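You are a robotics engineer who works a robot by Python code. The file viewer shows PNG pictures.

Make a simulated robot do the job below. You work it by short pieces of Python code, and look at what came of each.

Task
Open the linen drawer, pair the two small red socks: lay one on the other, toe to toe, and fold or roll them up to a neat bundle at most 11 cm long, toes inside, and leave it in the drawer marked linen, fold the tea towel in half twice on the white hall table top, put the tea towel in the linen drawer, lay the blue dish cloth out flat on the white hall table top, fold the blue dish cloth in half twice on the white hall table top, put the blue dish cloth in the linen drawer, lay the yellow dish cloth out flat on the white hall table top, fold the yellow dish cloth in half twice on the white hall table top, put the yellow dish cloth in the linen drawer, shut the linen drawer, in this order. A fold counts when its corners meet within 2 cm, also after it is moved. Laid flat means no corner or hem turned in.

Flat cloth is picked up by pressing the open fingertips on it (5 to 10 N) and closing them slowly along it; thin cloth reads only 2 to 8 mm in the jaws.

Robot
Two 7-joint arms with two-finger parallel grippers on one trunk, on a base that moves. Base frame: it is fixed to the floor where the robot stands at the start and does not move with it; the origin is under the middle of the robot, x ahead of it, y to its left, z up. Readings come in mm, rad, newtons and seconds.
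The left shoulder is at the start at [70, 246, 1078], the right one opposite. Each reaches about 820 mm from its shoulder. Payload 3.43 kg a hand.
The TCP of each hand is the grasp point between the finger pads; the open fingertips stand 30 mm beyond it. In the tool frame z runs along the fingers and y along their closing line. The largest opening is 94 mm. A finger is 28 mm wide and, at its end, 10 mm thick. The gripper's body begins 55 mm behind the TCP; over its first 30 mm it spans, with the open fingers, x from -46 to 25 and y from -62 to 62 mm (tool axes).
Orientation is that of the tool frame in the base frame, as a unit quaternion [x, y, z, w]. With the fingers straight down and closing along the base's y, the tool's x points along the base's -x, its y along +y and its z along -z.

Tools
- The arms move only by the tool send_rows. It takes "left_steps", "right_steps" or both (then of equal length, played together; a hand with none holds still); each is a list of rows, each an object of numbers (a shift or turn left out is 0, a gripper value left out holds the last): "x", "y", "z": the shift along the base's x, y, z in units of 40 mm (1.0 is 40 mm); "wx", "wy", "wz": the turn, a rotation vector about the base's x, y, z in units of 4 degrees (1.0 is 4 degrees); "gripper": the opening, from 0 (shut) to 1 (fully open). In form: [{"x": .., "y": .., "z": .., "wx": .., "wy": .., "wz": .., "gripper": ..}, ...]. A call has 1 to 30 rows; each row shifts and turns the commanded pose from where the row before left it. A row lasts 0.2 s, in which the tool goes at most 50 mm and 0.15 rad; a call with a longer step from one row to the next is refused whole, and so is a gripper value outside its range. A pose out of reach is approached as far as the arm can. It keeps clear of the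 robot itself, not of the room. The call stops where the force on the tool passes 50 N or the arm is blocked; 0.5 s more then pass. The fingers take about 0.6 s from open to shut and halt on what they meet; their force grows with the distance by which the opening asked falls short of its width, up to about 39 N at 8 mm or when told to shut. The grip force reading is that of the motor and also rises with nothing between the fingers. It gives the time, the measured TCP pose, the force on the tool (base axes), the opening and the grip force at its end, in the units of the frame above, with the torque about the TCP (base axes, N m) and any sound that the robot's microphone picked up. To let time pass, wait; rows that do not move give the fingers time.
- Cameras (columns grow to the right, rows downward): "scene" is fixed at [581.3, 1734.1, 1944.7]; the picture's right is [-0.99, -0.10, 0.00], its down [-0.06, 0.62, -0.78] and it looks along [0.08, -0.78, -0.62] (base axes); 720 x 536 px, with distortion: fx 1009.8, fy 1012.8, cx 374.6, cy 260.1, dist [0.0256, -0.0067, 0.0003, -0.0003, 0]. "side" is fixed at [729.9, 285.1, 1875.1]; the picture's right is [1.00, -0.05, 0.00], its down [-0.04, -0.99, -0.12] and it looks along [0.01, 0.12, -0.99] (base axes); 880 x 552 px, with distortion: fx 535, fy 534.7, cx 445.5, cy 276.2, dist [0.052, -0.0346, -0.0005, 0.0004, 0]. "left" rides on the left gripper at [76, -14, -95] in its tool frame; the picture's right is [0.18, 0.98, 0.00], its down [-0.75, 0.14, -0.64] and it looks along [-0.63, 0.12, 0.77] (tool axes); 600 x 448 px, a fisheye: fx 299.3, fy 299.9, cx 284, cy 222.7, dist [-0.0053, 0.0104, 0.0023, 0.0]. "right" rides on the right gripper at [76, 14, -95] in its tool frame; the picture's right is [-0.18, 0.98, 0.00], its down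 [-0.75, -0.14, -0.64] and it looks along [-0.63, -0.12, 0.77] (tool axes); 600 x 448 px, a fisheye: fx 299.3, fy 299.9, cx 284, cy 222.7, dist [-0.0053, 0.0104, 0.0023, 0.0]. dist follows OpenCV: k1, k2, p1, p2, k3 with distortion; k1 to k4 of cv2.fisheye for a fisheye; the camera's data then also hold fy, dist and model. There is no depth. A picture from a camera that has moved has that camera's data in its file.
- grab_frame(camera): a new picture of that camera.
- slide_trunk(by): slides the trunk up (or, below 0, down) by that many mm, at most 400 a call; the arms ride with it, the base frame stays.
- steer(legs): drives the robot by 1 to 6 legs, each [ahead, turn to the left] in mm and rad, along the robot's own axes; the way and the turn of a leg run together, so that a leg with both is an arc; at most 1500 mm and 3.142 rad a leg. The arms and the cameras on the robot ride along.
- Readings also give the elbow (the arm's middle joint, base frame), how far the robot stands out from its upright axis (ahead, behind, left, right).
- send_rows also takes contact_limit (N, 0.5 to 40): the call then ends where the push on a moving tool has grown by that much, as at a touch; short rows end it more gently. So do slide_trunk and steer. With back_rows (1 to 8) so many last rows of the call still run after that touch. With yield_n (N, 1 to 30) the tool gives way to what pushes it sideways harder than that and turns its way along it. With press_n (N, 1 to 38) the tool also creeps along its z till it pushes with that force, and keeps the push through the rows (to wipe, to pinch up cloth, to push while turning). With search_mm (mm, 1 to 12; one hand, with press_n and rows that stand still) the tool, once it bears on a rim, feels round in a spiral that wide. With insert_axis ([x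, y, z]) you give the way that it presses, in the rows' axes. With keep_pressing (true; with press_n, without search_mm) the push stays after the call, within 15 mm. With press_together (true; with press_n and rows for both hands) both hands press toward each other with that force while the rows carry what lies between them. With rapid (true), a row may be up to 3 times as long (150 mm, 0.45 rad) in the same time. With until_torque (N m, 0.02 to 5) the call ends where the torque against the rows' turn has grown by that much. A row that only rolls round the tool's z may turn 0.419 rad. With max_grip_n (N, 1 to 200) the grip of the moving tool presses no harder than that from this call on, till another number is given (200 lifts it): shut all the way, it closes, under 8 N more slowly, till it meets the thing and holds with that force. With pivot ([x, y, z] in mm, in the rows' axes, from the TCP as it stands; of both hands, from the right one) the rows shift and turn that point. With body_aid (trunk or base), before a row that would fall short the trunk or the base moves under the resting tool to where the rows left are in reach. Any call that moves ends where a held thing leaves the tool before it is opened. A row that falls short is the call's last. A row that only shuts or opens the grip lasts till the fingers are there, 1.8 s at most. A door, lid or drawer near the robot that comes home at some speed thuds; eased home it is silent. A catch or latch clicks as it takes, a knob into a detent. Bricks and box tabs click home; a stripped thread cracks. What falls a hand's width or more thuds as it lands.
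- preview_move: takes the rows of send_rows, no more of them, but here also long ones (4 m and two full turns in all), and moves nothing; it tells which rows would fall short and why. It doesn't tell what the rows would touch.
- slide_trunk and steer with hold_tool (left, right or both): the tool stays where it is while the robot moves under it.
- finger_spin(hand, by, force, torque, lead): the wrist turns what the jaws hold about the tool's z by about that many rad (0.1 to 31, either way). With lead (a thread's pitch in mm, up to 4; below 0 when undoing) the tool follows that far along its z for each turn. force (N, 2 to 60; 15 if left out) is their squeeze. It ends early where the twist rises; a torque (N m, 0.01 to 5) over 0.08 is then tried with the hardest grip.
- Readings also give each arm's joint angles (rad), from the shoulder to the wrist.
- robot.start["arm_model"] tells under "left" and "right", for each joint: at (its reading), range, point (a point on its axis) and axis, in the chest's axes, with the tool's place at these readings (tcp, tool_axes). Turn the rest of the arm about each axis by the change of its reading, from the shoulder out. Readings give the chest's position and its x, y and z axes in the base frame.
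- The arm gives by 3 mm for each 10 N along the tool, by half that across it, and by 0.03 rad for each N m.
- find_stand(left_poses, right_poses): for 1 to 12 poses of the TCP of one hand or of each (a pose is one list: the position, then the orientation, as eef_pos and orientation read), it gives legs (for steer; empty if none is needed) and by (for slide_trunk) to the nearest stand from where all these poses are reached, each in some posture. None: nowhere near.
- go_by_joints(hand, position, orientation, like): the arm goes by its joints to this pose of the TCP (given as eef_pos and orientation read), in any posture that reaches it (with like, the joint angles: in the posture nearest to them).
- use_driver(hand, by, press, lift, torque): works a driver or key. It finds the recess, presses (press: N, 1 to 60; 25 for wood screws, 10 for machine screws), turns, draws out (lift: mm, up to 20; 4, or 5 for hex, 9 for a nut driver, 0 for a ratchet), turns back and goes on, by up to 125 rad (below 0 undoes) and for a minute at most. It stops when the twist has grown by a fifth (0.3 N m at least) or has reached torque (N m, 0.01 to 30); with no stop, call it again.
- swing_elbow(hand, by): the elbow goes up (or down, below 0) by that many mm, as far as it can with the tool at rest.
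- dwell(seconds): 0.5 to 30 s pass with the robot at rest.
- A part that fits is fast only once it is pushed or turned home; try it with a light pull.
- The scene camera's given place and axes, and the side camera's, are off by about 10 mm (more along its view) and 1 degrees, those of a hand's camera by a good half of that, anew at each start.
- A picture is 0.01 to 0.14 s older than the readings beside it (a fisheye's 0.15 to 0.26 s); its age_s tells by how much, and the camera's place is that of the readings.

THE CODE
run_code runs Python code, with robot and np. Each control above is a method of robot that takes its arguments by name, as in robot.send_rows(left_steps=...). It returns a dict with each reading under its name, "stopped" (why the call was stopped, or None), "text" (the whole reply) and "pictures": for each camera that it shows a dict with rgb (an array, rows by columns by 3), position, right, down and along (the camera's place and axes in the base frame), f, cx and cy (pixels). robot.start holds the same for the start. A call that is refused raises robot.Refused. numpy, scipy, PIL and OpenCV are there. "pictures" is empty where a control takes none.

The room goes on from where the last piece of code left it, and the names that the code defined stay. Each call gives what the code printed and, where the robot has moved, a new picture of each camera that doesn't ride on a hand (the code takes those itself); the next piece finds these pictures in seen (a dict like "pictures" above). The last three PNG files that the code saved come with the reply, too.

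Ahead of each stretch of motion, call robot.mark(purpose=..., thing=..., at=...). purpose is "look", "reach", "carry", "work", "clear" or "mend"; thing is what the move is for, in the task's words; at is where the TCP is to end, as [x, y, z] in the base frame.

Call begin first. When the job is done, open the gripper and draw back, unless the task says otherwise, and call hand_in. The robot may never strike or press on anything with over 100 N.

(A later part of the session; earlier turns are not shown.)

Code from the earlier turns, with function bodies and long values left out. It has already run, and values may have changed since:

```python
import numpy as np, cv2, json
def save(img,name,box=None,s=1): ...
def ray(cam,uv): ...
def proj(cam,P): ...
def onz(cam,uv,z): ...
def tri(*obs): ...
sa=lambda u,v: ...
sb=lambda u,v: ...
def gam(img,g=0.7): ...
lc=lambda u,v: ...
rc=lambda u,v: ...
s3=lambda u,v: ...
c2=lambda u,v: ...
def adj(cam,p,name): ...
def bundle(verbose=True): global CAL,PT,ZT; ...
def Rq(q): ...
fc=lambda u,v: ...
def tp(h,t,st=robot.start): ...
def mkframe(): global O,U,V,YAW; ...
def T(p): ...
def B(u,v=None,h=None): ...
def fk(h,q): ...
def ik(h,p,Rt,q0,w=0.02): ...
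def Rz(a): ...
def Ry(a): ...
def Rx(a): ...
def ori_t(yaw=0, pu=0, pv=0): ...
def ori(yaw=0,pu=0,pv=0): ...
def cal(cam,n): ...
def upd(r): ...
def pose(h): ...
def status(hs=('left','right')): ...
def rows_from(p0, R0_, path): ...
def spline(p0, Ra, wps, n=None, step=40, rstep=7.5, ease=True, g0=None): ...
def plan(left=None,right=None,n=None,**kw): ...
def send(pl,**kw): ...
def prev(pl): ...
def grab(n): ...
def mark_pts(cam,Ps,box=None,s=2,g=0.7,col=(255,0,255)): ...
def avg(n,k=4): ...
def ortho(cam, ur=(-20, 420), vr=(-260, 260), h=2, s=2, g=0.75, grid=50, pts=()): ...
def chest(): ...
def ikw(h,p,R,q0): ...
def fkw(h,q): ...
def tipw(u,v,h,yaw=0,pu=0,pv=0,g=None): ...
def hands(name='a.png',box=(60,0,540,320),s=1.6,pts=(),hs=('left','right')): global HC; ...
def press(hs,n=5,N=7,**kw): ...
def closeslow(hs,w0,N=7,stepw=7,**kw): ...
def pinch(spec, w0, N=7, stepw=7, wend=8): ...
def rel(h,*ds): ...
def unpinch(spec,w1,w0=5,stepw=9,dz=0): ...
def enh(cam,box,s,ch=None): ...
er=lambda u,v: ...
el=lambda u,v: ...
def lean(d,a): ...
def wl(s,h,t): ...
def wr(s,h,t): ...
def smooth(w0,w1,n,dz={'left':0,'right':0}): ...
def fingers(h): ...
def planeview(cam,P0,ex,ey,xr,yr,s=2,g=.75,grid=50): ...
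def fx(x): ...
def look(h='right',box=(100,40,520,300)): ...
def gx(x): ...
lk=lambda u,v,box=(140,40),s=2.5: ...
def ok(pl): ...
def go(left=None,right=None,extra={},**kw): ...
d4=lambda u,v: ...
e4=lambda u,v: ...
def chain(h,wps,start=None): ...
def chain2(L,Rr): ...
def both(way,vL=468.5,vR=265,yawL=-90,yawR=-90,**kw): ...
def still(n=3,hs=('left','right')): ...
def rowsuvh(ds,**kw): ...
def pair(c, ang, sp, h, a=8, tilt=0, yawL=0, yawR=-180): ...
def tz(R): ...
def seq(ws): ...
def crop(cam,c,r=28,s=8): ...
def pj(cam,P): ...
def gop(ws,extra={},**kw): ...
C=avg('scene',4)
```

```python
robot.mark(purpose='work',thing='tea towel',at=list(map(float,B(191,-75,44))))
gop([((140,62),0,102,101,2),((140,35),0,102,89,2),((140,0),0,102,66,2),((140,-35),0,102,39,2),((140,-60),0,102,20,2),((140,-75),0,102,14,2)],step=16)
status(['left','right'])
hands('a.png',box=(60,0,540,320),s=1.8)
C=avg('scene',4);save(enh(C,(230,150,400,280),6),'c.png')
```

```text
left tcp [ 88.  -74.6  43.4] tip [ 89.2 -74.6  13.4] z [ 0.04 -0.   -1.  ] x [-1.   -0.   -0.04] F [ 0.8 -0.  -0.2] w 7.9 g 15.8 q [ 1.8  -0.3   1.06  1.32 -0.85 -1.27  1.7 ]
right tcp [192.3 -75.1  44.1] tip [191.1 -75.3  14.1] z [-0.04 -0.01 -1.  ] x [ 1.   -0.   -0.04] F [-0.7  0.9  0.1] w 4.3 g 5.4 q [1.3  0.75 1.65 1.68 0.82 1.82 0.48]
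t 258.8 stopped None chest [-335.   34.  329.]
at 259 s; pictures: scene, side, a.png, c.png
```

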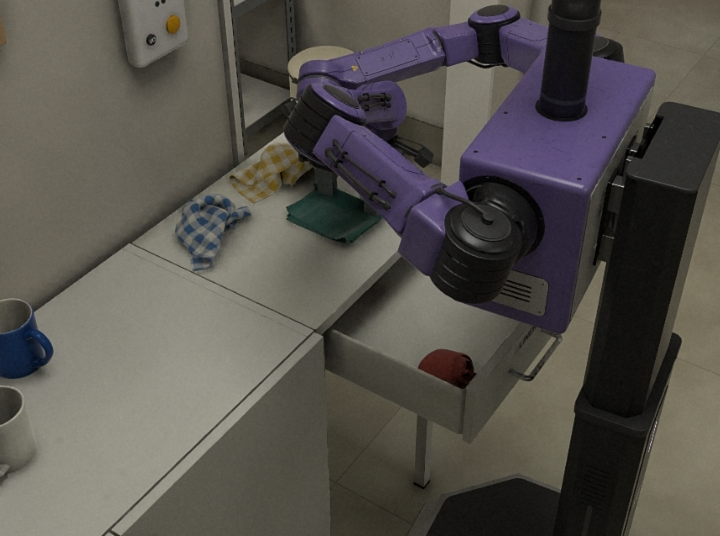

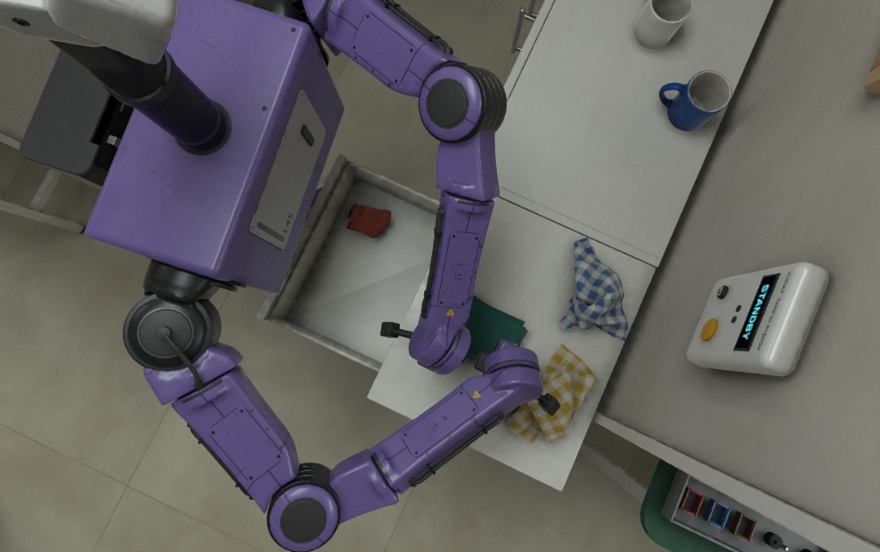

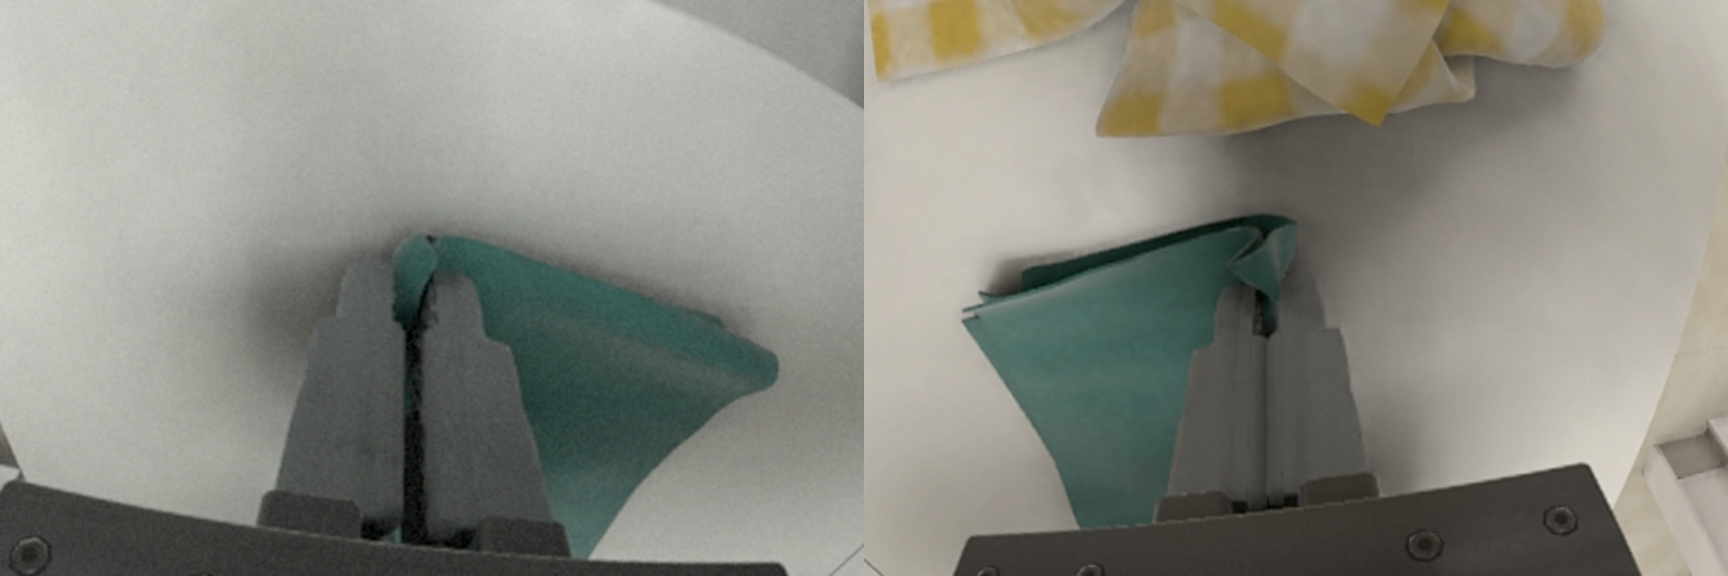

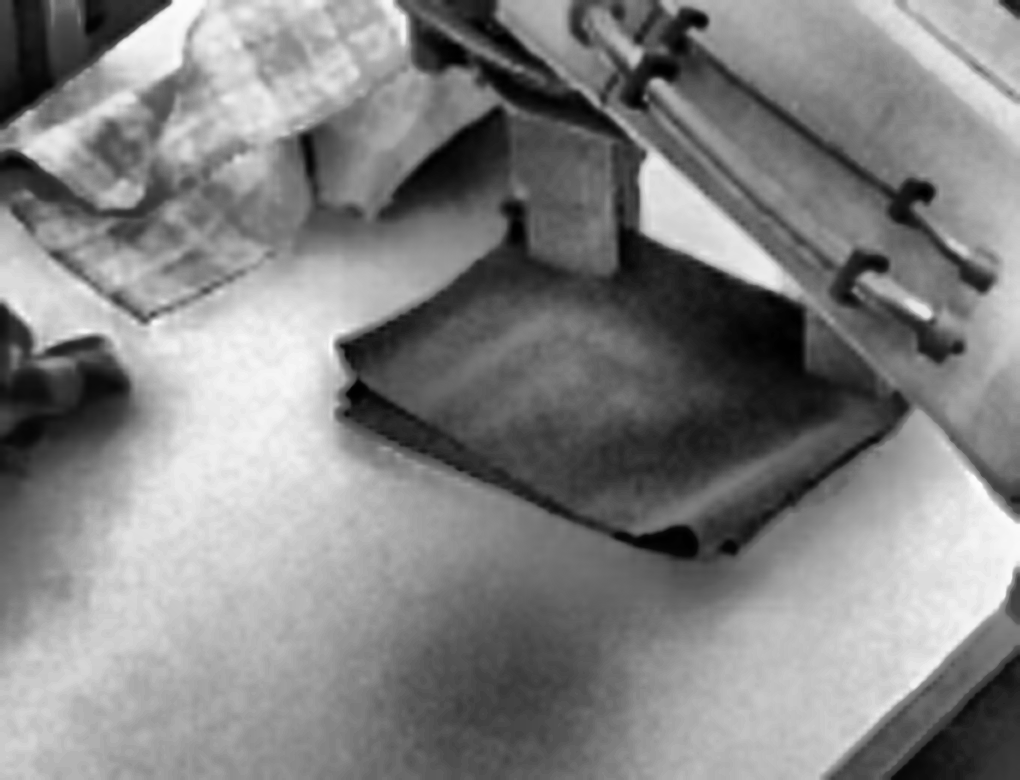

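```python
HC={h:cal(avg(h,4),h) for h in ('left','right')};C=cal(avg('scene',10),'scene');S=cal(avg('side',6),'side')
save(np.hstack([crop(HC['right'],(135,165),28,10),crop(C,(295,214),20,14),crop(S,pj(S,B(210,25,10)),20,14)]),'a.png')
save(np.hstack([ortho(S,(40,260),(-110,60),h=8,s=4),ortho(HC['right'],(40,260),(-110,60),h=4,s=4)]),'b.png')
```

```text
at 259 s; pictures: a.png, b.png
```

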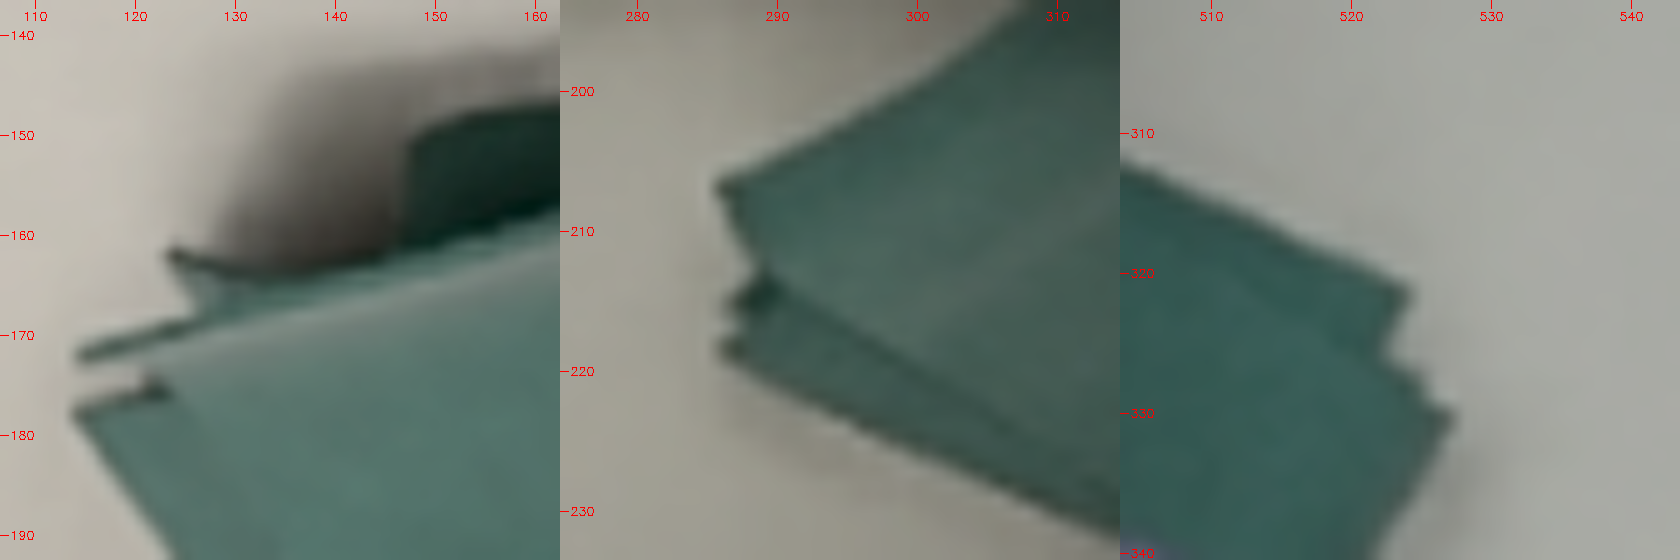

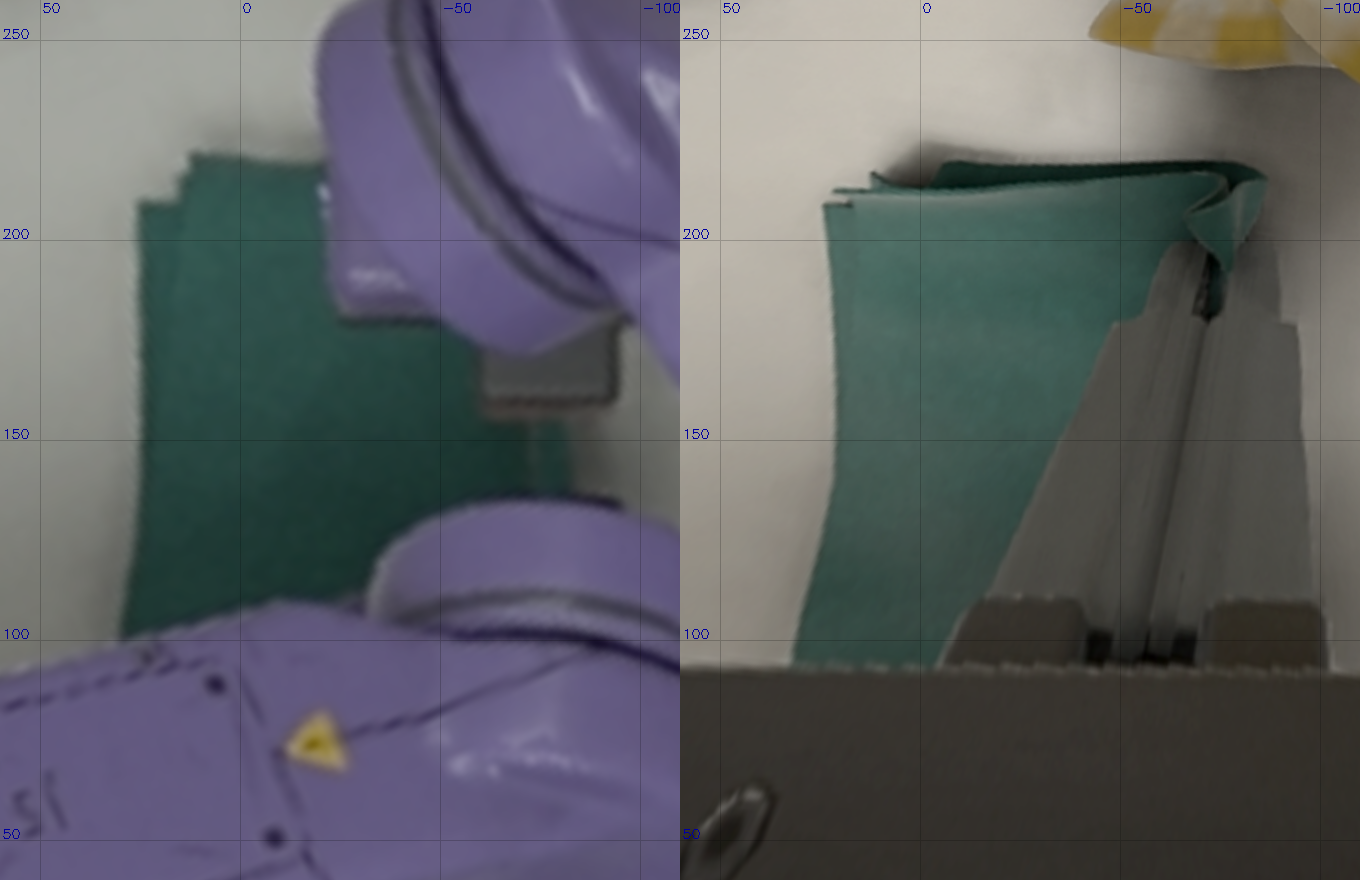

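```python
for nm,a,b,c in [('TL',(285.7,206.5),(114,172.3),(525,327.5)),('LR',(286.3,215.3),(123,161.8),(527.3,330)),('LL',(286,218.3),(113.7,178),(524.3,321.2))]:
    p,res=tri((C,a),(HC['right'],b),(S,c));p2,r2=tri((C,a),(HC['right'],b));print(nm,T(p).round(1),res,T(p2).round(1),r2)
R8=cal(avg('right',10),'right')
save(enh(R8,(105,105,325,195),7),'a.png')
g=np.clip(R8['rgb'][105:195,105:325].astype(float)/90,0,1)**.6*255
save(g.astype(np.uint8),'b.png',s=7)
```

```text
TL [217.6  12.7  19.1] [3.6 2.6 3.9] [220.6  10.4  19.4] [1.7 1.7]
LR [219.4  13.1   3.3] [1.3 2.7 2.5] [217.8  13.9   3.1] [1.5 1.5]
LL [210.1  24.8   5.5] [1.5 1.7 0.9] [210.6  23.9   5.5] [1.5 1.5]
at 259 s; pictures: a.png, b.png
```

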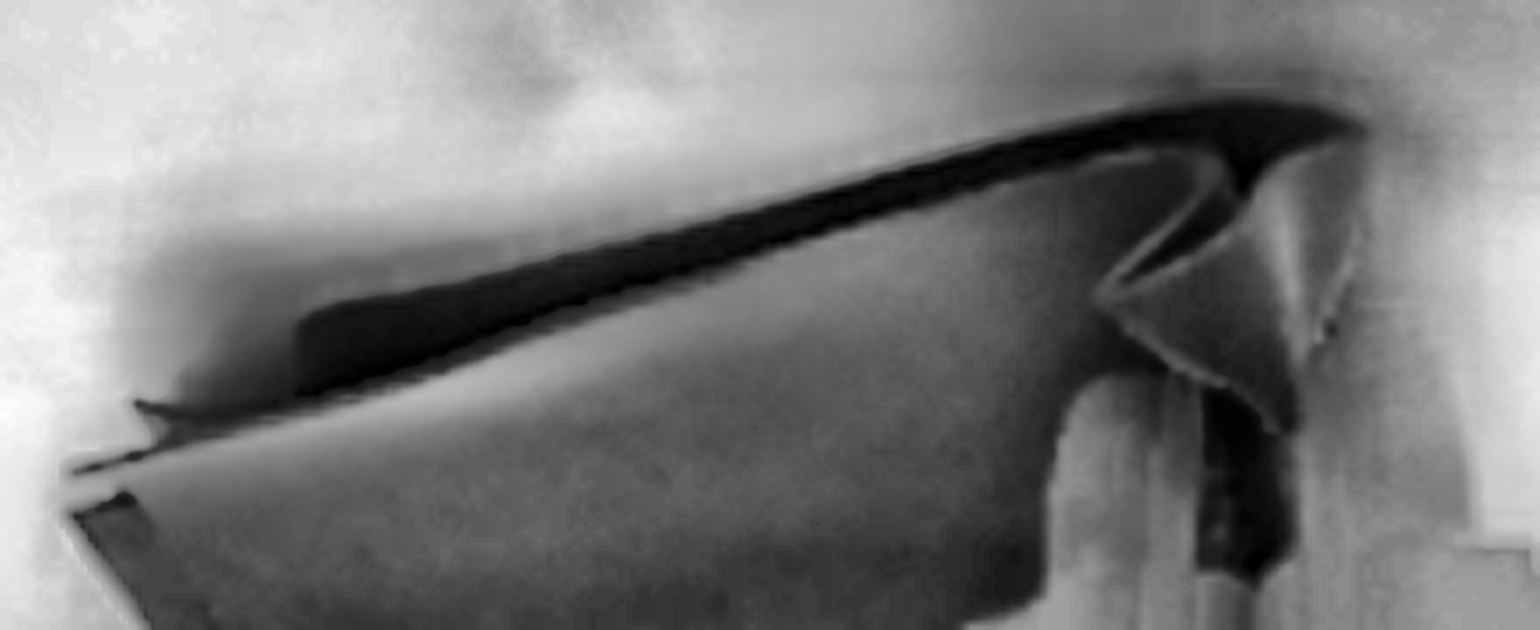

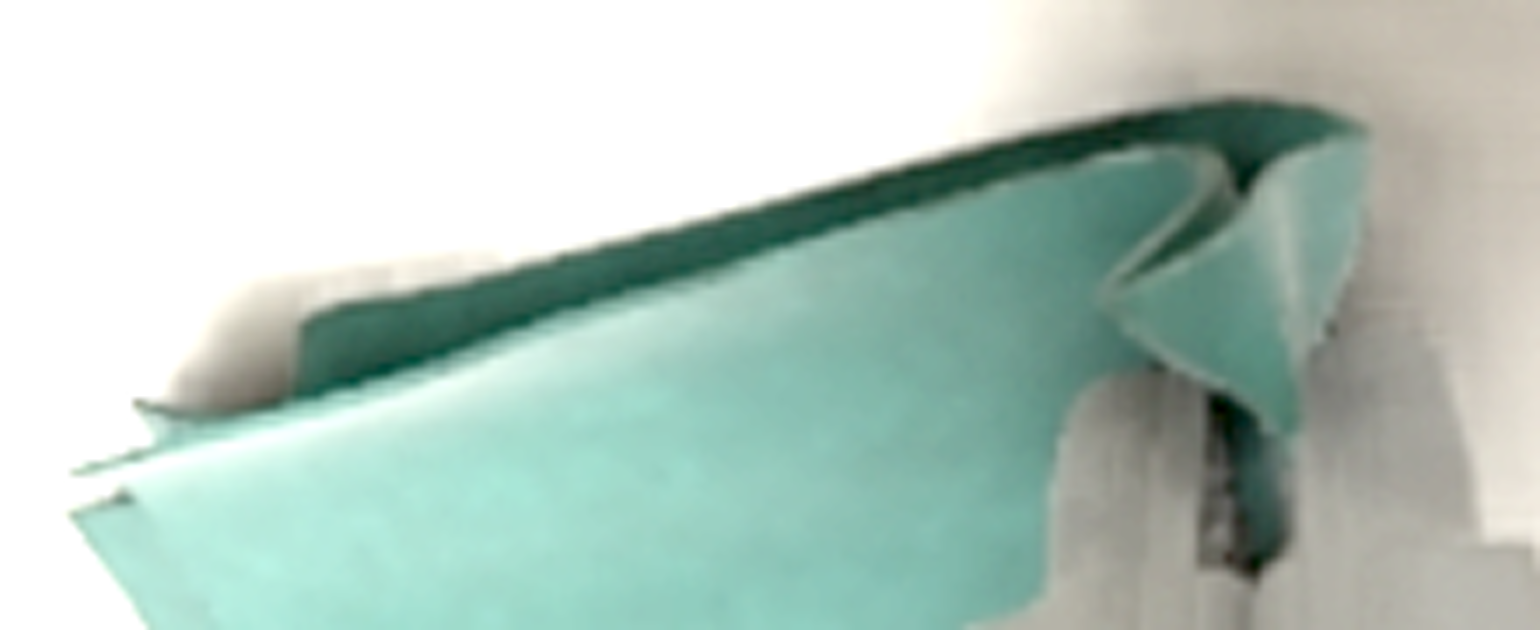

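```python
robot.mark(purpose='mend',thing='tea towel',at=list(map(float,B(191,100,148))))
gop([((140,-66),0,102,45,2),((140,-40),0,102,85,2),((140,5),0,102,116,2),((140,60),0,102,120,2),((140,100),0,102,118,2)],step=26)
upd(robot.dwell(seconds=.5))
status(['left','right'])
HC={h:cal(avg(h,4),h) for h in ('left','right')};C=cal(avg('scene',10),'scene')
save(np.hstack([enh(HC[h],(220,40,370,200),5) for h in HC]),'a.png')
save(planeview(C,B(0,100,0),-U,np.array([0,0,1.]),(-250,-40),(-10,140),s=5,grid=10),'b.png')
```

```text
left tcp [ 88.3  99.9 148.3] tip [ 89.2  99.8 118.3] z [ 0.03 -0.   -1.  ] x [-1.    0.01 -0.03] F [ 0.4 -0.1 -0.5] w 7.9 g 15.1 q [ 2.08  0.32  1.1   1.86 -0.8  -1.37  1.61]
right tcp [192.4 100.4 147.7] tip [191.5 100.3 117.7] z [-0.03 -0.   -1.  ] x [ 1.    0.01 -0.03] F [-0.4  0.3  0. ] w 4.3 g 6.0 q [1.52 0.23 1.67 1.33 0.85 2.03 0.54]
t 262.3 stopped None chest [-335.   35.  329.]
at 262 s; pictures: scene, side, a.png, b.png
```

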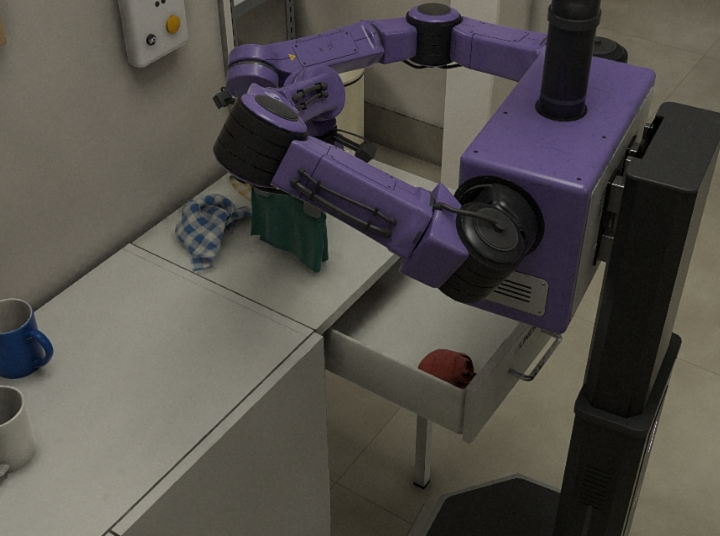

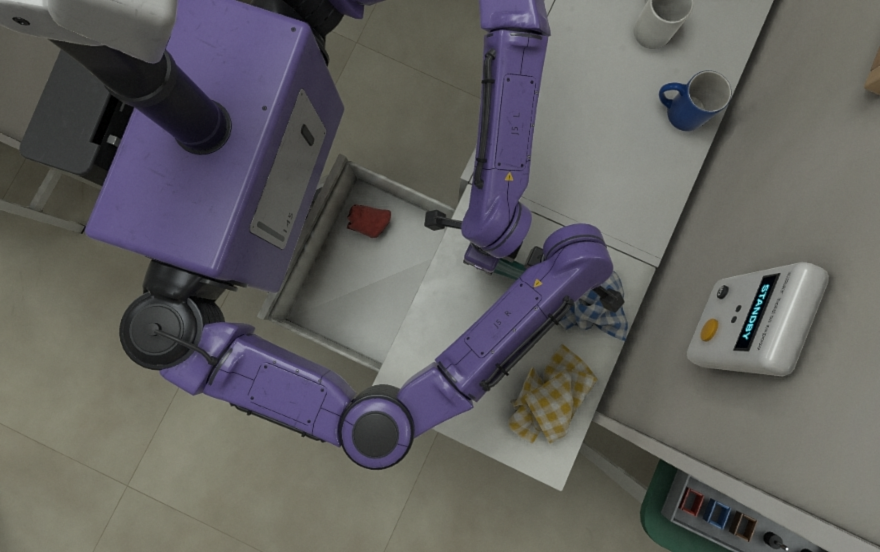

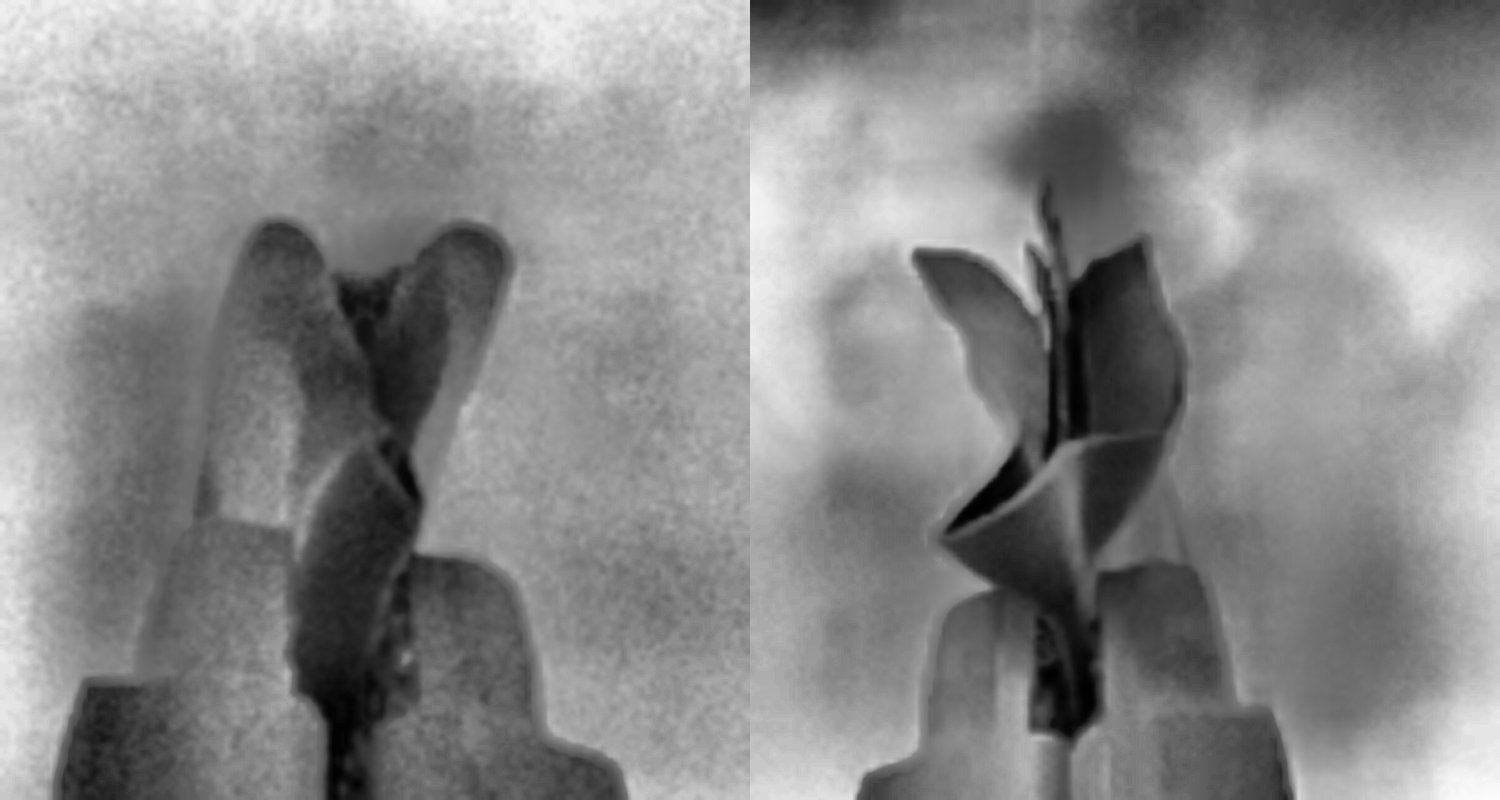

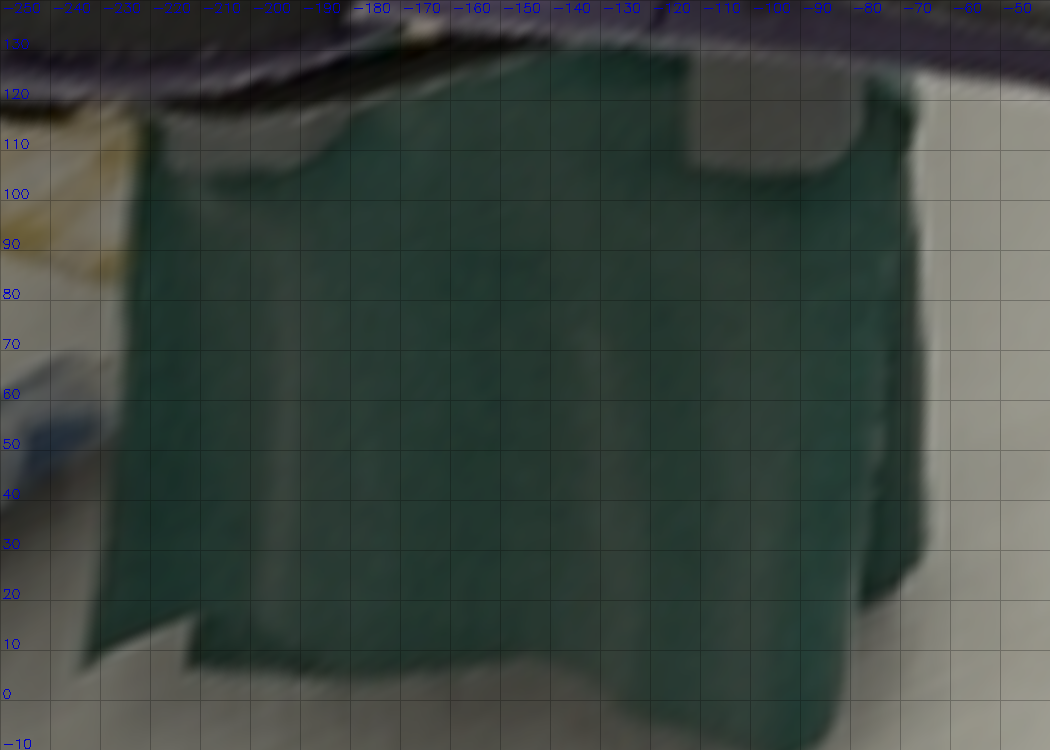

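```python
robot.mark(purpose='work',thing='tea towel',at=list(map(float,B(191,-130,44))))
P=[pair(*w) for w in [((140,-60),0,102,90,2),((140,-100),0,102,50,2),((140,-135),0,102,14,2)]]
print(chain2([p[0] for p in P],[p[1] for p in P]))
gop([((140,80),0,102,110,2),((140,40),0,102,105,2),((140,-5),0,102,101,2)],step=20)
status(['left','right'])
HC={h:cal(avg(h,3),h) for h in ('left','right')}
save(np.hstack([enh(HC[h],(200,40,390,200),4.5) for h in HC]),'a.png')
```

```text
every row is in reach
left tcp [ 87.8  -4.8 130.7] tip [ 88.8  -4.6 100.7] z [ 0.04  0.01 -1.  ] x [-1.   -0.   -0.04] F [ 0.3  0.3 -1.3] w 7.9 g 15.2 q [ 2.01 -0.02  1.14  1.6  -0.75 -1.37  1.71]
right tcp [192.   -5.2 131.4] tip [190.9  -5.1 101.4] z [-0.04  0.01 -1.  ] x [ 1.   -0.   -0.04] F [-0.6  0.1 -0.5] w 4.3 g 5.9 q [1.46 0.57 1.69 1.61 0.84 2.02 0.49]
t 264.3 stopped None chest [-335.   35.  329.]
at 265 s; pictures: scene, side, a.png
```

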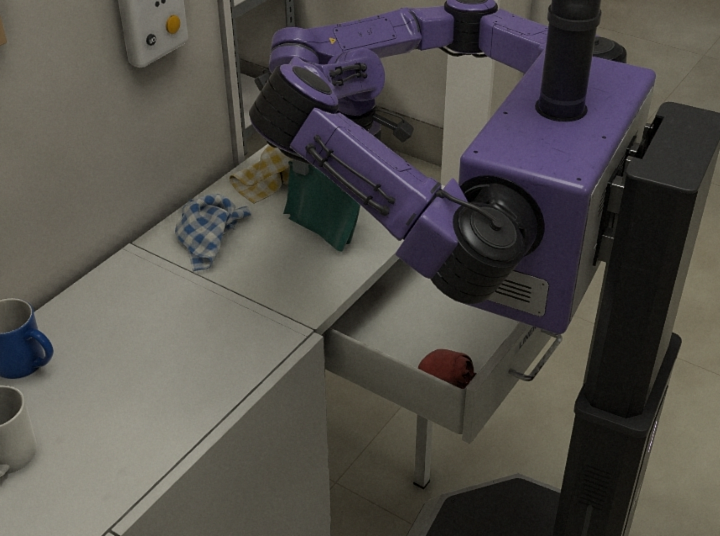

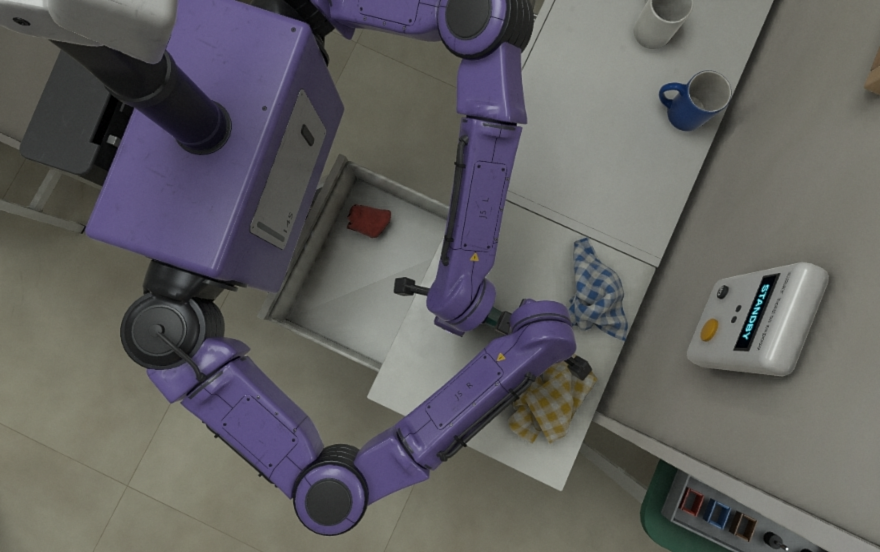

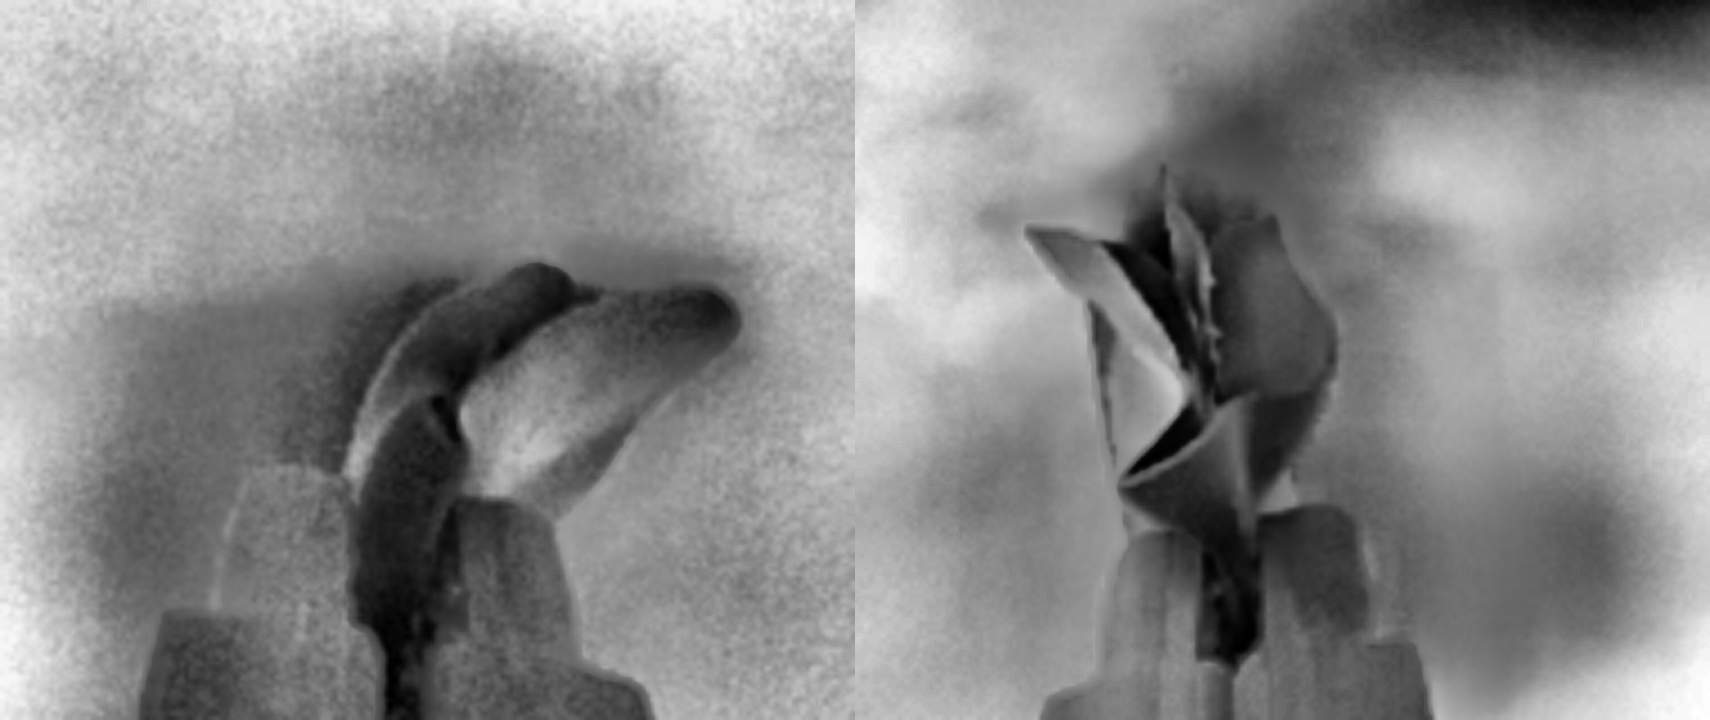

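```python
gop([((140,-30),0,102,97,2),((140,-55),0,102,92.5,2)],step=16)
status(['left','right'])
HC={h:cal(avg(h,3),h) for h in ('left','right')}
save(np.hstack([enh(HC[h],(200,40,390,200),4.5) for h in HC]),'a.png')
```

```text
left tcp [ 88.4 -54.7 122.5] tip [ 89.4 -54.8  92.5] z [ 0.03 -0.   -1.  ] x [-1.   -0.   -0.03] F [ 0.5 -0.1 -0.9] w 7.9 g 15.2 q [ 1.96 -0.17  1.16  1.44 -0.73 -1.39  1.72]
right tcp [192.4 -54.9 122.7] tip [191.3 -55.   92.7] z [-0.04 -0.   -1.  ] x [ 1.   -0.   -0.04] F [-0.6  0.7  0. ] w 4.3 g 5.6 q [1.44 0.71 1.68 1.69 0.85 2.   0.44]
t 266.0 stopped None chest [-335.   34.  328.]
at 266 s; pictures: scene, side, a.png
```

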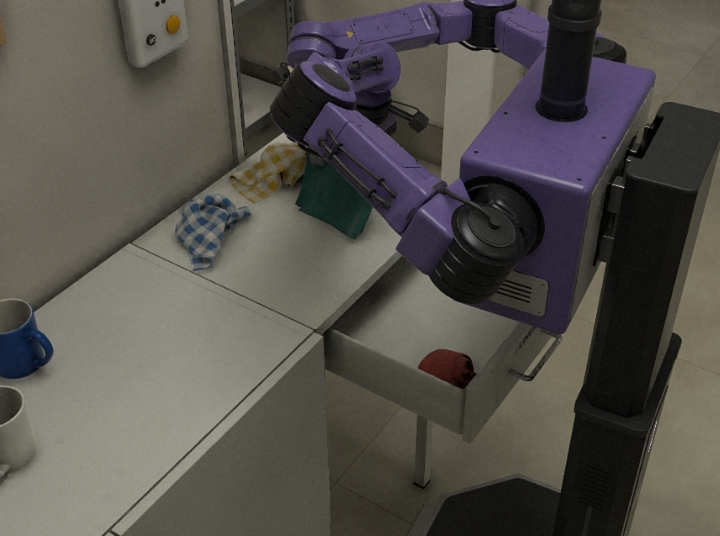

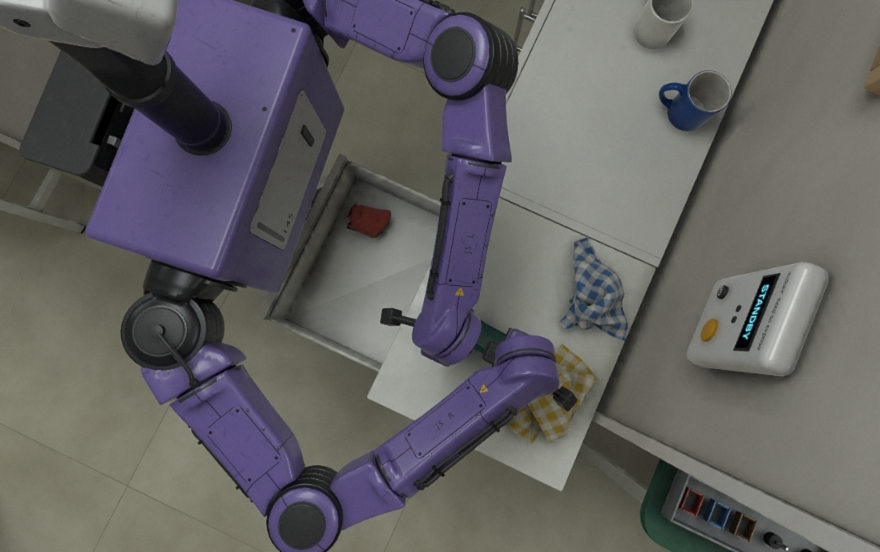

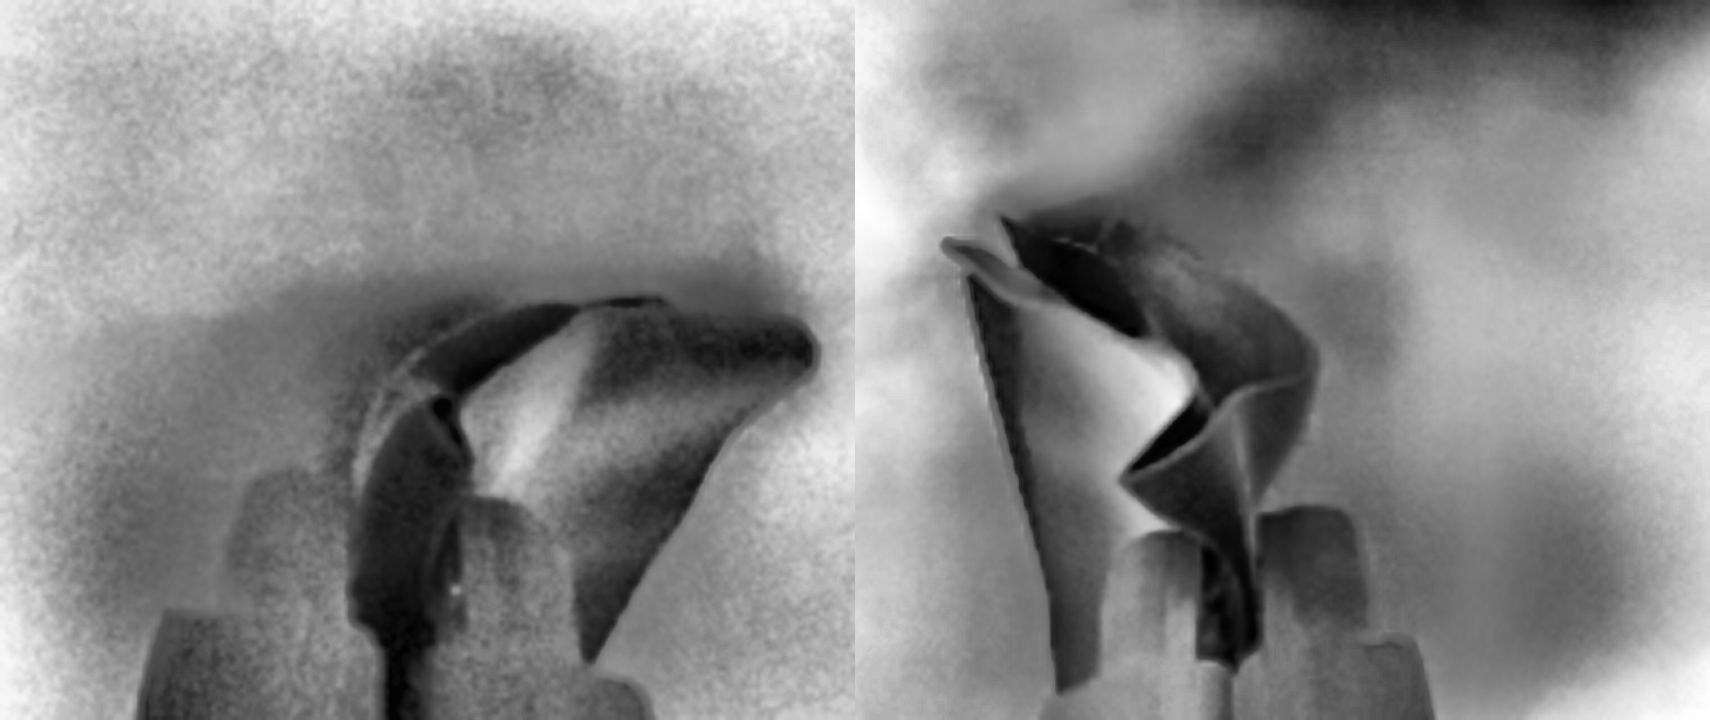

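```python
def pair2(c,ang,sp,h,a,tl,tr,hl=None):
    return pair(c,ang,sp,h if hl is None else hl,a,tl)[0],pair(c,ang,sp,h,a,tr)[1]
for ang,tl in [(0,0),(0,10),(0,20),(-10,20),(-10,30),(-20,30),(-20,40),(-30,45)]:
    ws=[((139,-80),ang*.3,102,76,2,tl*.2,12),((135,-105),ang*.7,102,52,2,tl*.5,30),((130,-123),ang,102,28,2,tl*.8,48),((127,-136),ang,102,14.5,2,tl,60)]
    P=[pair2(*w) for w in ws];print(ang,tl,chain2([p[0] for p in P],[p[1] for p in P])[:330])
```

```text
0 0 every row is in reach
0 10 left hand would fall short: row 3, 4 (row 3: joint 2 at its end (1 is at the shoulder); short by 16.0 mm and 0.035 rad; no clear posture reaches the last pose from here; it does with the tool turned by [-0.227, 0.122, -0.017] rad about the base axes; with body_aid the robot looks for a place from which the rows are in reach)
0 20 left hand would fall short: row 2, 3, 4 (row 2: the arm would meet the robot's body; short by 23.0 mm and 0.07 rad; no clear posture reaches the last pose from here; it does with the tool turned by [-0.454, 0.244, -0.017] rad about the base axes; with body_aid the robot looks for a place from which the rows are in reach)
-10 20 left hand would fall short: row 3, 4 (row 3: joint 2 at its end (1 is at the shoulder); short by 27.0 mm and 0.087 rad; no clear posture reaches the last pose from here; it does with the tool turned by [-0.419, 0.314, -0.017] rad about the base axes; with body_aid the robot looks for a place from which the rows are in reach)
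-10 30 left hand would fall short: row 2, 3, 4 (row 2: joint 2 at its end (1 is at the shoulder); short by 9.0 mm and 0.035 rad; no clear posture reaches the last pose from here; with body_aid the robot looks for a place from which the rows are in reach)
-20 30 left hand would fall short: row 3, 4 (row 3: joint 2 at its end (1 is at the shoulder); short by 33.0 mm and 0.192 rad; no clear posture reaches the last pose from here; it does with the tool turned by [-0.349, 0.384, -0.017] rad about the base axes; with body_aid the robot looks for a place from which the rows are in reach)
-20 40 left hand would fall short: row 2, 3, 4 (row 2: joint 2 at its end (1 is at the shoulder); short by 13.0 mm and 0.087 rad; no clear posture reaches the last pose from here; with body_aid the robot looks for a place from which the rows are in reach)
-30 45 left hand would fall short: row 2, 3, 4 (row 2: joint 2 at its end (1 is at the shoulder); short by 11.0 mm and 0.105 rad; no clear posture reaches the last pose from here; it does with the tool turned by [-0.419, 0.175, -0.279] rad about the base axes; with body_aid the robot looks for a place from which the rows are in reach)
at 266 s; pictures: scene, side
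```

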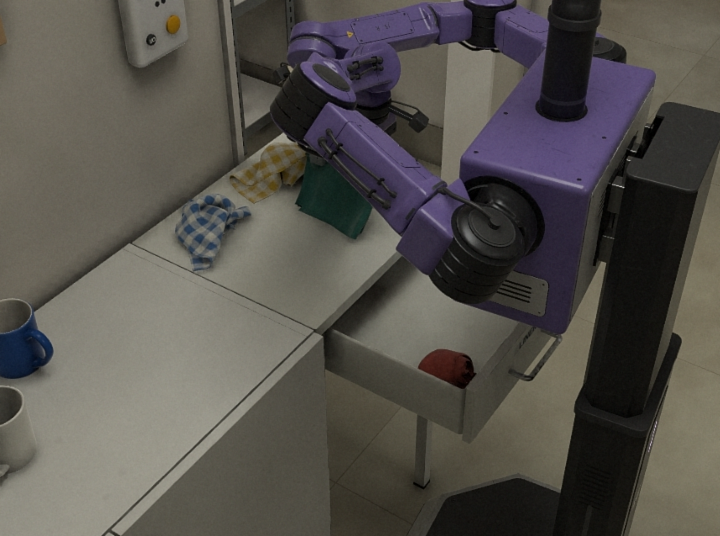

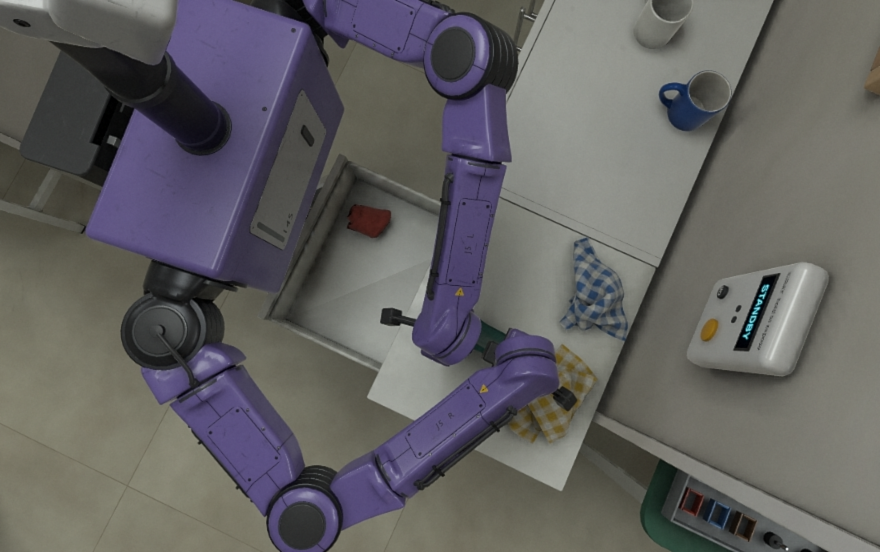

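```python
def gop2(ws,extra={},**kw):
    P=[pair2(*w) for w in ws];return go(left=[p[0] for p in P],right=[p[1] for p in P],extra=extra,**kw)
gop2([((139,-80),0,102,78,2,0,12),((135,-105),0,102,54,2,0,30),((131,-123),0,102,30,2,0,46),((128,-134),0,102,14.5,2,0,55)],step=16,rstep=6)
status(['left','right'])
HC={h:cal(avg(h,4),h) for h in ('left','right')};C=cal(avg('scene',8),'scene');S=cal(avg('side',6),'side')
save(np.hstack([enh(HC[h],(100,60,520,280),2.2) for h in HC]),'a.png')
save(np.hstack([ortho(S,(30,250),(-180,0),h=8,s=4),ortho(C,(30,250),(-180,0),h=4,s=4)]),'b.png')
```

```text
left tcp [  75.7 -133.8   44.7] tip [  76.8 -133.8   14.7] z [ 0.04 -0.   -1.  ] x [-1.   -0.   -0.04] F [ 1.1 -0.2 -0.4] w 7.9 g 15.2 q [ 1.43 -0.38  1.41  1.09 -1.16 -1.69  1.89]
right tcp [ 180.  -158.7   31.9] tip [ 178.9 -134.2   14.6] z [-0.04  0.82 -0.57] x [ 1.    0.03 -0.02] F [ 0.6 -0.9  0.4] w 4.0 g 4.8 q [ 0.7   1.18  2.11  1.61  1.93  1.23 -0.27]
t 269.4 stopped None chest [-335.   34.  329.]
at 269 s; pictures: scene, side, a.png, b.png
```

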